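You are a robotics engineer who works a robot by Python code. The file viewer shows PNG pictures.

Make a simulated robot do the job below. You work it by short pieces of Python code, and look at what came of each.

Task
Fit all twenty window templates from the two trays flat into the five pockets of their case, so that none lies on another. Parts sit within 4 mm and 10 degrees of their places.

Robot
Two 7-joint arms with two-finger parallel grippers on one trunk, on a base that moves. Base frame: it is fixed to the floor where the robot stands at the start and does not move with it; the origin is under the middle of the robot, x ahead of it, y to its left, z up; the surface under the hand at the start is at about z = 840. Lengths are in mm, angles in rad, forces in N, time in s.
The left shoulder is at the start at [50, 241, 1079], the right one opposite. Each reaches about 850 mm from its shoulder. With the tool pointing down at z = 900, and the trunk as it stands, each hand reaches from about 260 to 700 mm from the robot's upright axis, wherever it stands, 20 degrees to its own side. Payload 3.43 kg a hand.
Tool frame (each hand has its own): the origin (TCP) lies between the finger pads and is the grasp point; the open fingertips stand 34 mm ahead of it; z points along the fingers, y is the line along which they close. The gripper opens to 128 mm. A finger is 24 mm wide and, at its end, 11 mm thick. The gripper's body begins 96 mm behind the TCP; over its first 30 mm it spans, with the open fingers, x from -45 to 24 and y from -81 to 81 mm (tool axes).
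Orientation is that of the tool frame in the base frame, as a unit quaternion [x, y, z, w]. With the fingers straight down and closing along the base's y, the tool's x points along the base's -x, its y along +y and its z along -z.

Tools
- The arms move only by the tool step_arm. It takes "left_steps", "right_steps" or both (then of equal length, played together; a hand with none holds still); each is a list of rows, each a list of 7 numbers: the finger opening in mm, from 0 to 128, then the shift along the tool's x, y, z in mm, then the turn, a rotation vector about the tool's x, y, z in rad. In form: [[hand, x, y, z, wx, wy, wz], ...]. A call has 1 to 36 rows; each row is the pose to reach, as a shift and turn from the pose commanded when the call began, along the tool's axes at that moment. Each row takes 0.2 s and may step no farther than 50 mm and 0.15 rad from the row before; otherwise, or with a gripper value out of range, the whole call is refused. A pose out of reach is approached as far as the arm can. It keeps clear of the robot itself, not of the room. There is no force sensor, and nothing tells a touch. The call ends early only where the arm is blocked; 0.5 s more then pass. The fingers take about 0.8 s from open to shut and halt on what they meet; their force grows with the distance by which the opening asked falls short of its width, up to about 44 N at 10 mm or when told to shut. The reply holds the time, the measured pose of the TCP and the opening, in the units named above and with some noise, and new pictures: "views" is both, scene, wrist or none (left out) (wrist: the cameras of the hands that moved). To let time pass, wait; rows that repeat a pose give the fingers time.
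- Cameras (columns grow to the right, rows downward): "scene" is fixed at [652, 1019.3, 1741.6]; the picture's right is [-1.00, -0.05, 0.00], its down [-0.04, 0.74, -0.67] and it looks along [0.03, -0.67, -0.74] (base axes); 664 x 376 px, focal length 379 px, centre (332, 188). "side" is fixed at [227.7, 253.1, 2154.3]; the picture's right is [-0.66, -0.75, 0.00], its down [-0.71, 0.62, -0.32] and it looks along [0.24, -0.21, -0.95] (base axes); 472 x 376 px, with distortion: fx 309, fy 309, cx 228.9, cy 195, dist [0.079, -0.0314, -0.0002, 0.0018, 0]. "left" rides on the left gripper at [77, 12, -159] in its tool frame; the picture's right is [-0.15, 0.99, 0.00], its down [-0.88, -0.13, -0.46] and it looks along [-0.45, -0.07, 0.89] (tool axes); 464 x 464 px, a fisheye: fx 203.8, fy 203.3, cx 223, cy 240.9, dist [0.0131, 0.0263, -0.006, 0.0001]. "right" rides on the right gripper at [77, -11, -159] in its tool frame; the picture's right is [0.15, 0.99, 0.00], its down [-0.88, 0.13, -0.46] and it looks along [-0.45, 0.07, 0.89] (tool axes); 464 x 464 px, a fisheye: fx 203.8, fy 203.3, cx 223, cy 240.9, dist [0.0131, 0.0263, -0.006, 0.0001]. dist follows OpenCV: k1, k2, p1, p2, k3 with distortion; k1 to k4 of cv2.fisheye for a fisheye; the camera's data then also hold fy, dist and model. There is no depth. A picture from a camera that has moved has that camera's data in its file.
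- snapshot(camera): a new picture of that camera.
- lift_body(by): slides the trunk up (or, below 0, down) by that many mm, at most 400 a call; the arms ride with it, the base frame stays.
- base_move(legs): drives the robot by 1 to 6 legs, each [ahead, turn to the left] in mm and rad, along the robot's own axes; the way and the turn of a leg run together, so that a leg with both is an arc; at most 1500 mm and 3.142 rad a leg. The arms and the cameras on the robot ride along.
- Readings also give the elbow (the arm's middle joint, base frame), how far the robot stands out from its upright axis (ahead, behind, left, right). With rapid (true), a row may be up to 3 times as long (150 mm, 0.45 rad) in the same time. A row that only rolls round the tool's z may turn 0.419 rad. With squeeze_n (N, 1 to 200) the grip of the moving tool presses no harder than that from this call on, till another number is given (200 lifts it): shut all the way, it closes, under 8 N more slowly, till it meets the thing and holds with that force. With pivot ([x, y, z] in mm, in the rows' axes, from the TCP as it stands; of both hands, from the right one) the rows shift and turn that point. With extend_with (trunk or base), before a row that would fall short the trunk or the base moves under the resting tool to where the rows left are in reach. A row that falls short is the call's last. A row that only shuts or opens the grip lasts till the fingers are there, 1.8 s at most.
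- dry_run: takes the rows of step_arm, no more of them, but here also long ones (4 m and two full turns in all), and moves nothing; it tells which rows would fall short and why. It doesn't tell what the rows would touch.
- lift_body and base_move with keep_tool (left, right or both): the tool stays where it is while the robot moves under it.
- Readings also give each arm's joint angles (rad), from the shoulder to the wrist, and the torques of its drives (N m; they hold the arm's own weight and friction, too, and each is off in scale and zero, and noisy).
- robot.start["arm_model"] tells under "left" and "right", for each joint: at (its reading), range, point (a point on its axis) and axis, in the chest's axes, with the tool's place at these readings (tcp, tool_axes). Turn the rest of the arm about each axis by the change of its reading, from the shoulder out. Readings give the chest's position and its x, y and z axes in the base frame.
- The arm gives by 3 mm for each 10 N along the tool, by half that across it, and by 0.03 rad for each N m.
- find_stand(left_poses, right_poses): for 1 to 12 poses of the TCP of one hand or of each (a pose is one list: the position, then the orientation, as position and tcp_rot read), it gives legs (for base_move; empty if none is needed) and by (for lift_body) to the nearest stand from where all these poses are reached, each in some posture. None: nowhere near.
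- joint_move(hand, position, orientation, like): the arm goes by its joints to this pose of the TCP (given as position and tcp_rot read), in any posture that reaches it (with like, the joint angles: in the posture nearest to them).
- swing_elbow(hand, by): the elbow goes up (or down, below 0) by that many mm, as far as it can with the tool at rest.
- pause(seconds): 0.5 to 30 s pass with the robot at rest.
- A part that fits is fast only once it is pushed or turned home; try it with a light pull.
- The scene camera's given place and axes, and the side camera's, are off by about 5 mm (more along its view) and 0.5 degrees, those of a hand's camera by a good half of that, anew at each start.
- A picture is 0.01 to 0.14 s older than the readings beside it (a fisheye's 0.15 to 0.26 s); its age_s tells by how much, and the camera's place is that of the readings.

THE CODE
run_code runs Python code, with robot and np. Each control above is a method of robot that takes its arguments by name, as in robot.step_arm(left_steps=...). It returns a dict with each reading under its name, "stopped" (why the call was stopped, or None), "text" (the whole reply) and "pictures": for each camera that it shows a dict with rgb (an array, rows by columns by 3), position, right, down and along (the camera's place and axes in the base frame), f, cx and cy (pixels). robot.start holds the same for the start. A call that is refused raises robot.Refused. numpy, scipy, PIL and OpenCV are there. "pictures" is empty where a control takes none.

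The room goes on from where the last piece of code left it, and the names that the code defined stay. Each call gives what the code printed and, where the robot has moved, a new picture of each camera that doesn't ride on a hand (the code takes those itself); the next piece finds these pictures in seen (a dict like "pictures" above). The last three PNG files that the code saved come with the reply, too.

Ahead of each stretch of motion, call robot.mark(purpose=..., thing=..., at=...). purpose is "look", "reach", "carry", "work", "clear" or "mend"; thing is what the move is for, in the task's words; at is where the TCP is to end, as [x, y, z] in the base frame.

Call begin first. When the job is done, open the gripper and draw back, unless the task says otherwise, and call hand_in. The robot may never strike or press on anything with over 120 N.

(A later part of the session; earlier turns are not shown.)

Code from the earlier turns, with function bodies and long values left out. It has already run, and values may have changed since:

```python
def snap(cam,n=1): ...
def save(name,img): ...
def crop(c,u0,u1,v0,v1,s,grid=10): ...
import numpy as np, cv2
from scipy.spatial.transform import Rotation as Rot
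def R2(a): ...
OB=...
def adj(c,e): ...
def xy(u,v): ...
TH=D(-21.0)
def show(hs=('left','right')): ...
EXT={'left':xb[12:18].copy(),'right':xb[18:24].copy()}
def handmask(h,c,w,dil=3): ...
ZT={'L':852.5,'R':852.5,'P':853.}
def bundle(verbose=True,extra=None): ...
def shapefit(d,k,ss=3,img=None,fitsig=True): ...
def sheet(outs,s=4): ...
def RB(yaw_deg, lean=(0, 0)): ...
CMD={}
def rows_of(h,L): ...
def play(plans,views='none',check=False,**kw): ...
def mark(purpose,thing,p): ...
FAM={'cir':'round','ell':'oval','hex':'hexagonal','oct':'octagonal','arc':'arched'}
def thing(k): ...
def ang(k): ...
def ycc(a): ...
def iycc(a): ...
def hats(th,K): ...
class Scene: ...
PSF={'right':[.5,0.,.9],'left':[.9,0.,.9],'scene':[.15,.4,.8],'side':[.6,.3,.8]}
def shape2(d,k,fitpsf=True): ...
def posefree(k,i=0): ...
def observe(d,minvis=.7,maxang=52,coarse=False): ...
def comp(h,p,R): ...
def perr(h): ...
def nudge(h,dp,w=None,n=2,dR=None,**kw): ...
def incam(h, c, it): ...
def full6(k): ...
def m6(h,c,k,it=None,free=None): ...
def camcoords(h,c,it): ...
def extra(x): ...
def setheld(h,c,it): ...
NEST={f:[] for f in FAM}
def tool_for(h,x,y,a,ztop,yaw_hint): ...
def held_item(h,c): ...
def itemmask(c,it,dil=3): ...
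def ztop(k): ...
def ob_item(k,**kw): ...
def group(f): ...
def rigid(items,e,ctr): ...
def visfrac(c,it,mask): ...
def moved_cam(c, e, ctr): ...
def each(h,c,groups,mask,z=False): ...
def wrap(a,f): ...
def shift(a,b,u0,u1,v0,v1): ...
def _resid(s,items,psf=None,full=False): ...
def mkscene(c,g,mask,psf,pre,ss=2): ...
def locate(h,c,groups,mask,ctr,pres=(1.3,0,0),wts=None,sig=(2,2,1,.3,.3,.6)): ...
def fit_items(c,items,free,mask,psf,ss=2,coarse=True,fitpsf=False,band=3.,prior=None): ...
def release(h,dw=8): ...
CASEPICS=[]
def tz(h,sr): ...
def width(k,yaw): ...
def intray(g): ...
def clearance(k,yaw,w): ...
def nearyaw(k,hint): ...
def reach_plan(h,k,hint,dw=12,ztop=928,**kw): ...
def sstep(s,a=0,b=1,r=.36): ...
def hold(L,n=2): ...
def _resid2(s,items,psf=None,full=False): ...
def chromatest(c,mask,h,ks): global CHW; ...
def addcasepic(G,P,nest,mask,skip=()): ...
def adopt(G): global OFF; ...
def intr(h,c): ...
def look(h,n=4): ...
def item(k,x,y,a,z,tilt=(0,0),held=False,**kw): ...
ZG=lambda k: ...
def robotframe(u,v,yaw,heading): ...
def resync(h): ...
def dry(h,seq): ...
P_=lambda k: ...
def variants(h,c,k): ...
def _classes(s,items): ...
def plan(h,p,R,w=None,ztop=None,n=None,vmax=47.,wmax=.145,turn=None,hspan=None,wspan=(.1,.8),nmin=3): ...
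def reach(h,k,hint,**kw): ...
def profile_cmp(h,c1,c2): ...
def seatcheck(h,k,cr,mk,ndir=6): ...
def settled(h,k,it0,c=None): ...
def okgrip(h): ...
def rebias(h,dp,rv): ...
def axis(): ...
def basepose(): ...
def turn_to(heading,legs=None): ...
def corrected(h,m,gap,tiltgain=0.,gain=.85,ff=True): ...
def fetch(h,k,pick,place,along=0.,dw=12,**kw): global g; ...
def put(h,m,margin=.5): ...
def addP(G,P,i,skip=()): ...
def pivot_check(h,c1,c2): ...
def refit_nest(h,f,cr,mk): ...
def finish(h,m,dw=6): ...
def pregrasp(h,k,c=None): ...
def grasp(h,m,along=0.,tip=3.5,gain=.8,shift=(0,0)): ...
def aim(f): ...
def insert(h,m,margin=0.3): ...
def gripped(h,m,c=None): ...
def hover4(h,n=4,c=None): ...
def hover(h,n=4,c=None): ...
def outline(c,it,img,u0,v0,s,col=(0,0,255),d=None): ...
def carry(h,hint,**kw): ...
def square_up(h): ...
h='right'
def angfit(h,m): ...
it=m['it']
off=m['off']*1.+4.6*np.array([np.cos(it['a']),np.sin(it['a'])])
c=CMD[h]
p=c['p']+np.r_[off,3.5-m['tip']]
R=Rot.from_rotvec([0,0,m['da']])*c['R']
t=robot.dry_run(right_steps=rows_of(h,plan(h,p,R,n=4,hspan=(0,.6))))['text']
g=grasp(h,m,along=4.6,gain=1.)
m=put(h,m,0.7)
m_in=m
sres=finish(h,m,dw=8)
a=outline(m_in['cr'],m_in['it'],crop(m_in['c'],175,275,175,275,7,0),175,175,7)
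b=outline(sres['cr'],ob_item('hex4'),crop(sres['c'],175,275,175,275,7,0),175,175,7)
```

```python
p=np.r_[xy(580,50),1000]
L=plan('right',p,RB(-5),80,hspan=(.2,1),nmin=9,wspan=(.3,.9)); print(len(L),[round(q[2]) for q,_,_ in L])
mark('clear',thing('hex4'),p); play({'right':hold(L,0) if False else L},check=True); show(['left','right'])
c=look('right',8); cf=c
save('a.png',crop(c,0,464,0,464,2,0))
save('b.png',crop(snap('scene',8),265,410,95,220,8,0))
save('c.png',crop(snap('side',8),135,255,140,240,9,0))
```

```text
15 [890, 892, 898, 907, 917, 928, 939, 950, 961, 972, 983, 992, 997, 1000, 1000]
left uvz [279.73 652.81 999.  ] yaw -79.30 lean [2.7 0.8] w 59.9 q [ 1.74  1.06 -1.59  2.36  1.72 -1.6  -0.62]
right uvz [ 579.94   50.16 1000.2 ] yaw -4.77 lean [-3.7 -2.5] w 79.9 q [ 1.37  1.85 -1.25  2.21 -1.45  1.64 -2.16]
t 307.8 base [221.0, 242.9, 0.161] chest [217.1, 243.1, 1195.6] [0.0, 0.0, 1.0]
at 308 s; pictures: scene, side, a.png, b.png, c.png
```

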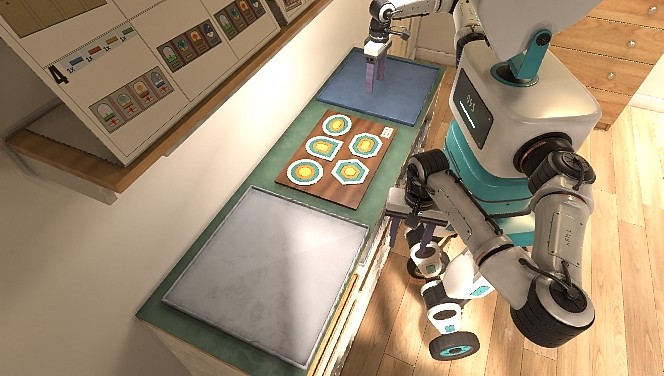

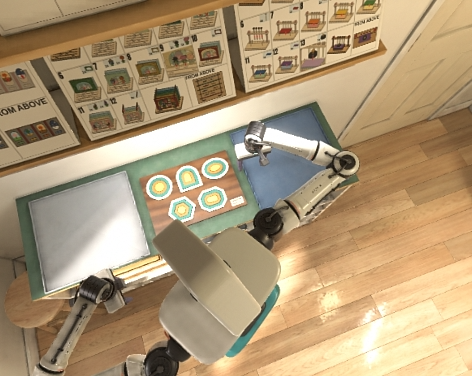

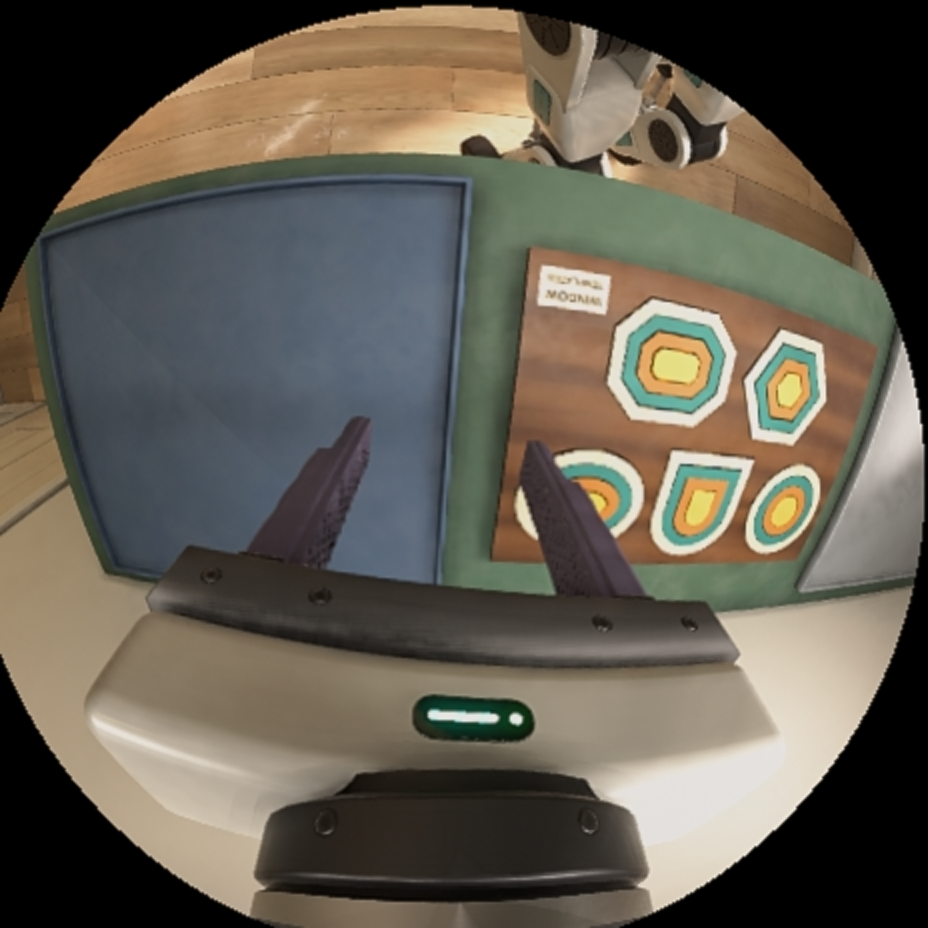

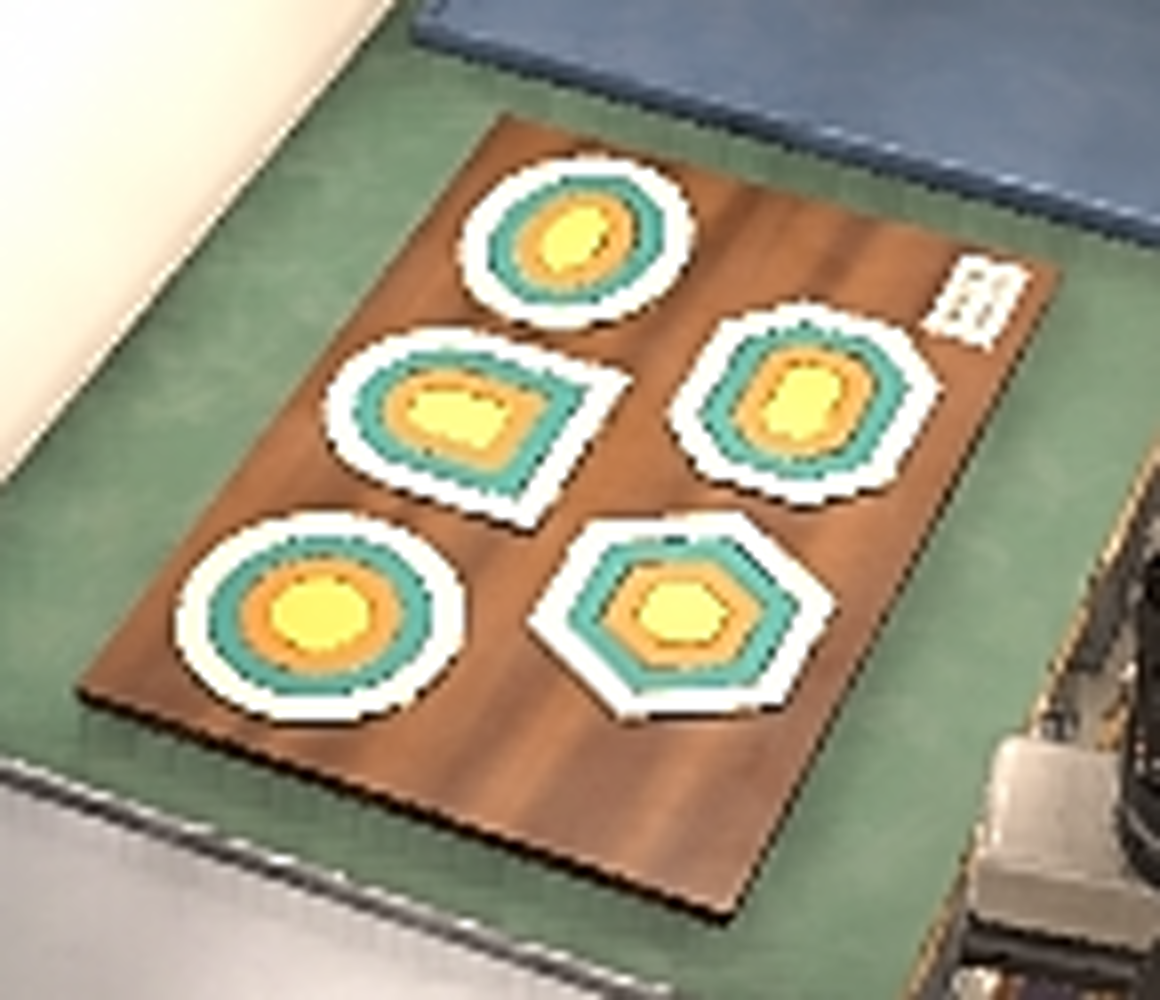

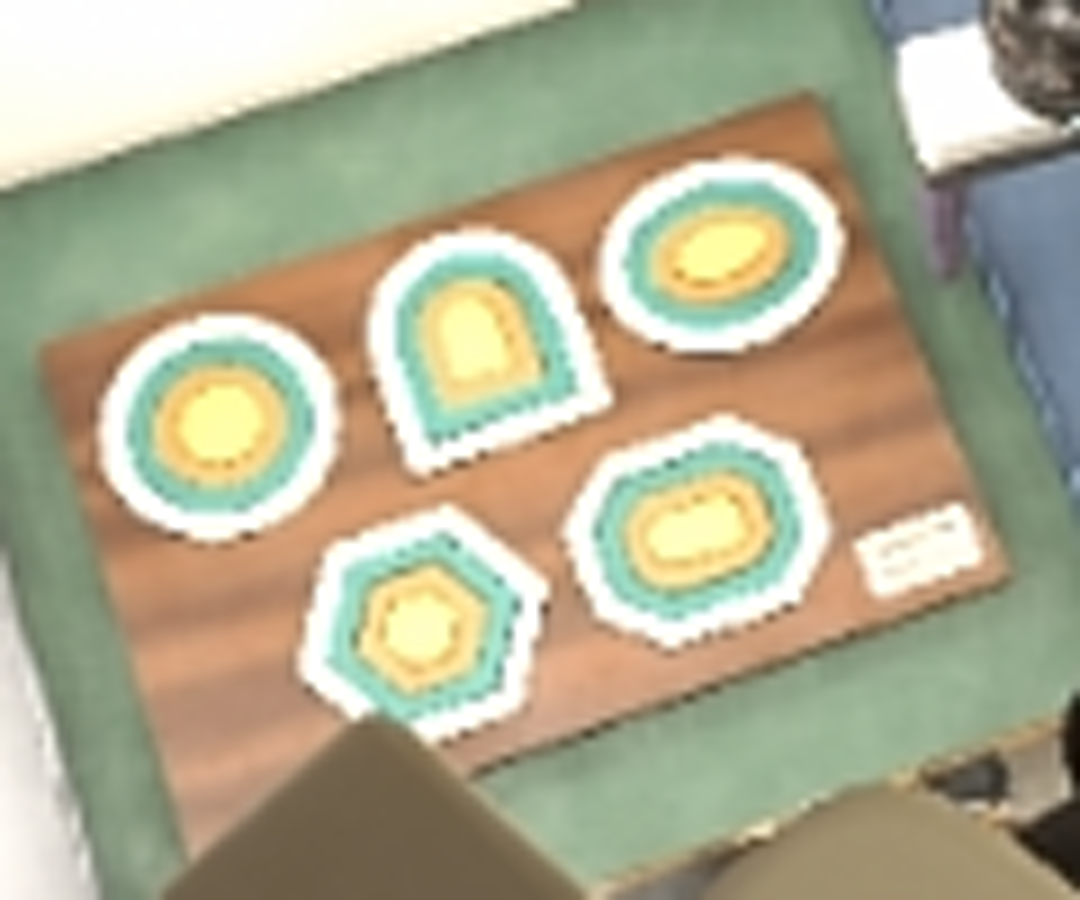

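```python
def oblique(h,c,fams,skip=()):
    mk=handmask(h,c,c['w']); cc=adj(c,EXT[h]); ctr=np.r_[xy(600,310),ZT['P']]
    cr,e,sd,used=locate(h,cc,[group(f) for f in fams],mk,ctr)
    for f in fams:
        gs=group(f); fr=[]
        for i in range(1,len(gs)): fr+=[(i,'x'),(i,'y')]
        o=fit_items(cr,gs,fr,mk,PSF[h],coarse=False)
        v=np.r_[OB[f+'0'][:2],ZT['P']]-cr['position']; t=v[:2]/-v[2]
        hs=np.array([((np.array([it['x'],it['y']])-OB[it['k']][:2])@t)/(t@t) for it in o['items'][1:]])
        print(f,'slant %.0f deg'%np.degrees(np.arctan(np.hypot(*t))),'heights vs flush',(hs-np.median(hs)).round(2),'rms %.1f'%o['rms'])
oblique('right',cf,['oct','hex','arc','cir'])
cp=[q for q in CASEPICS if q['h']=='right'][-2]
print('from the round pocket:'); oblique('right',cp['c'],['ell','arc','oct'])
for f in FAM: print(f,[(k,round(float(np.hypot(*(OB[k][:2]-OB[f+'0'][:2]))),1),round(float(np.degrees(wrap(OB[k][2]-OB[f+'0'][2],f))),1)) for k in NEST[f]])
save('a.png',crop(cf,250,440,135,290,6,0)); save('b.png',crop(cp['c'],0,170,140,270,7,0))
save('c.png',crop(look('left',4),0,464,0,464,2,0))
```

```text
oct slant 32 deg heights vs flush [-0.04  0.04 -0.06  0.68] rms 4.1
hex slant 47 deg heights vs flush [-0.03  0.03 -0.05  0.04] rms 4.4
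arc slant 45 deg heights vs flush [-0.14 -0.31  0.14  0.84] rms 4.2
cir slant 54 deg heights vs flush [ 0.18 -0.12 -0.07  0.07] rms 4.0
from the round pocket:
ell slant 53 deg heights vs flush [-0.05 -0.04  0.04  0.12] rms 3.7
arc slant 36 deg heights vs flush [-0.    0.   -0.38  0.4 ] rms 4.4
oct slant 44 deg heights vs flush [ 0.13  0.02 -0.02 -0.26] rms 3.5
cir [('cir1', 1.5, 0.0), ('cir2', 1.6, 0.0), ('cir3', 1.3, 0.0), ('cir4', 1.7, 0.0)]
ell [('ell1', 0.4, -1.9), ('ell2', 0.3, -1.7), ('ell3', 1.2, -0.7), ('ell4', 2.2, 0.5)]
hex [('hex1', 0.9, -0.1), ('hex2', 0.7, 0.1), ('hex3', 0.2, 0.1), ('hex4', 0.4, 0.7)]
oct [('oct1', 0.7, 0.5), ('oct2', 0.7, 0.2), ('oct3', 0.7, 0.6), ('oct4', 0.6, 0.5)]
arc [('arc1', 1.3, 0.2), ('arc2', 2.3, -0.2), ('arc3', 1.2, 0.3), ('arc4', 0.4, -0.2)]
at 308 s; pictures: a.png, b.png, c.png
```

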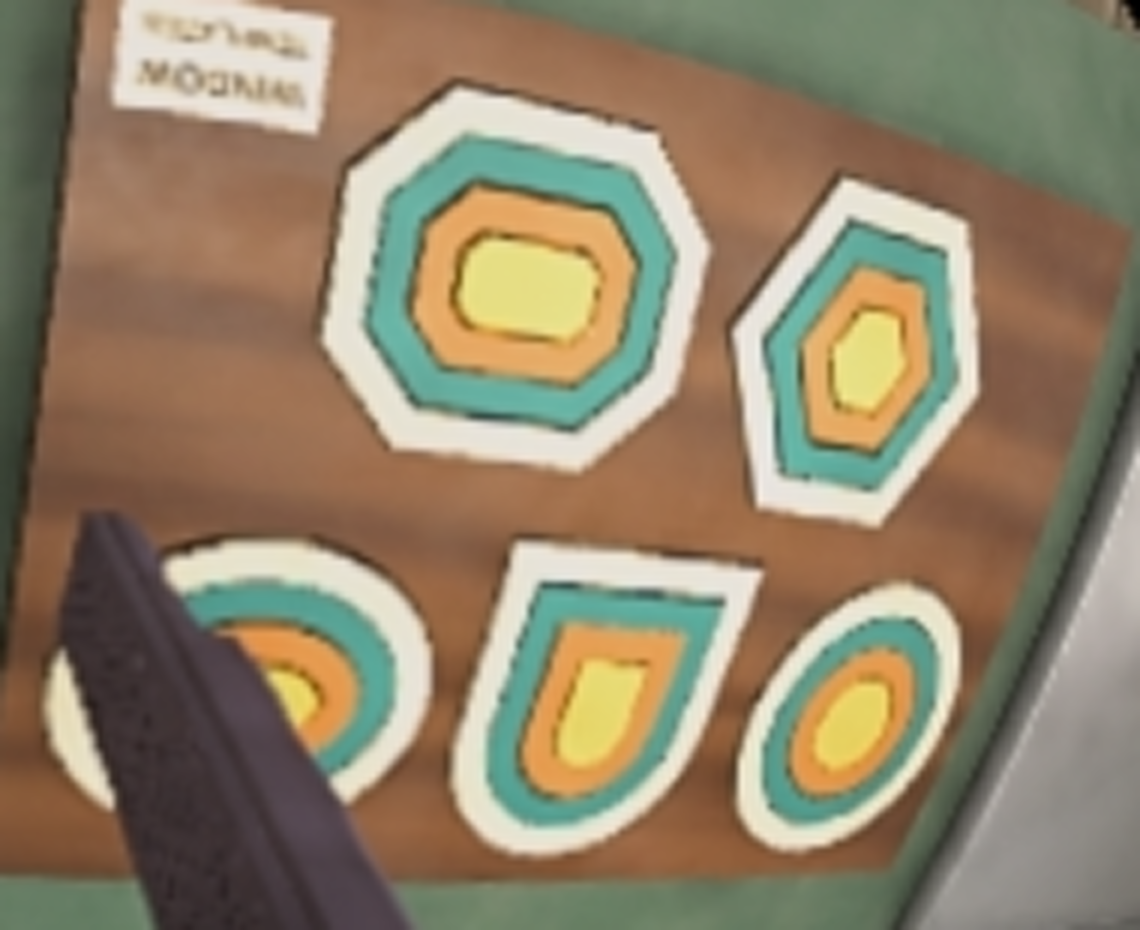

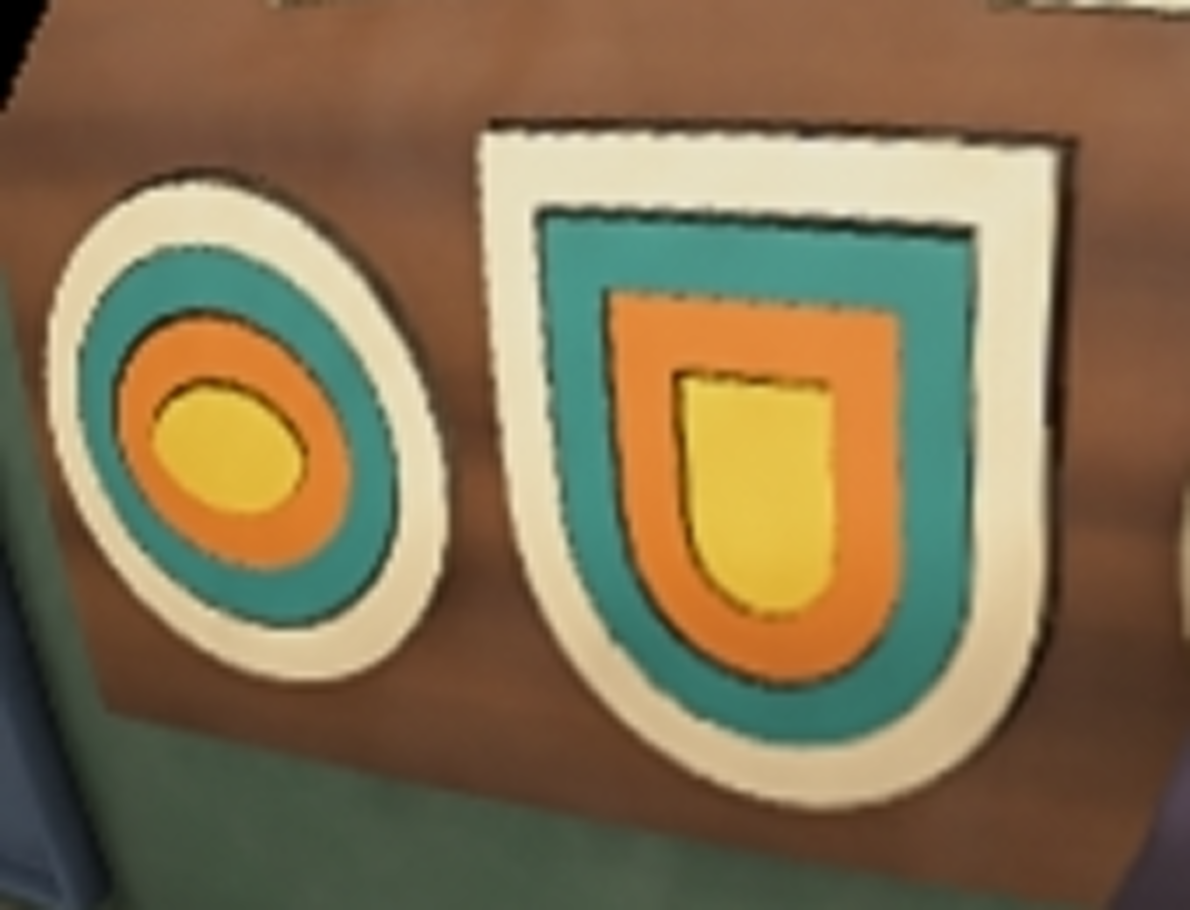

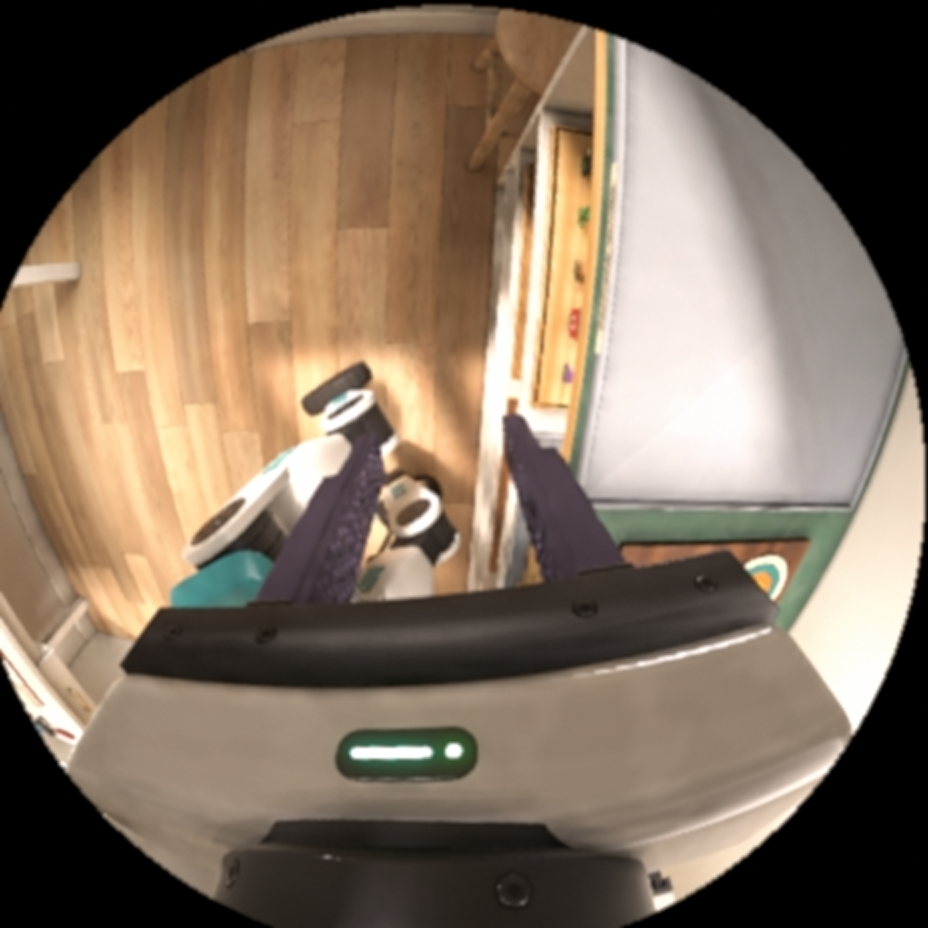

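Request:
hand_in()

```text
Handed in.
```

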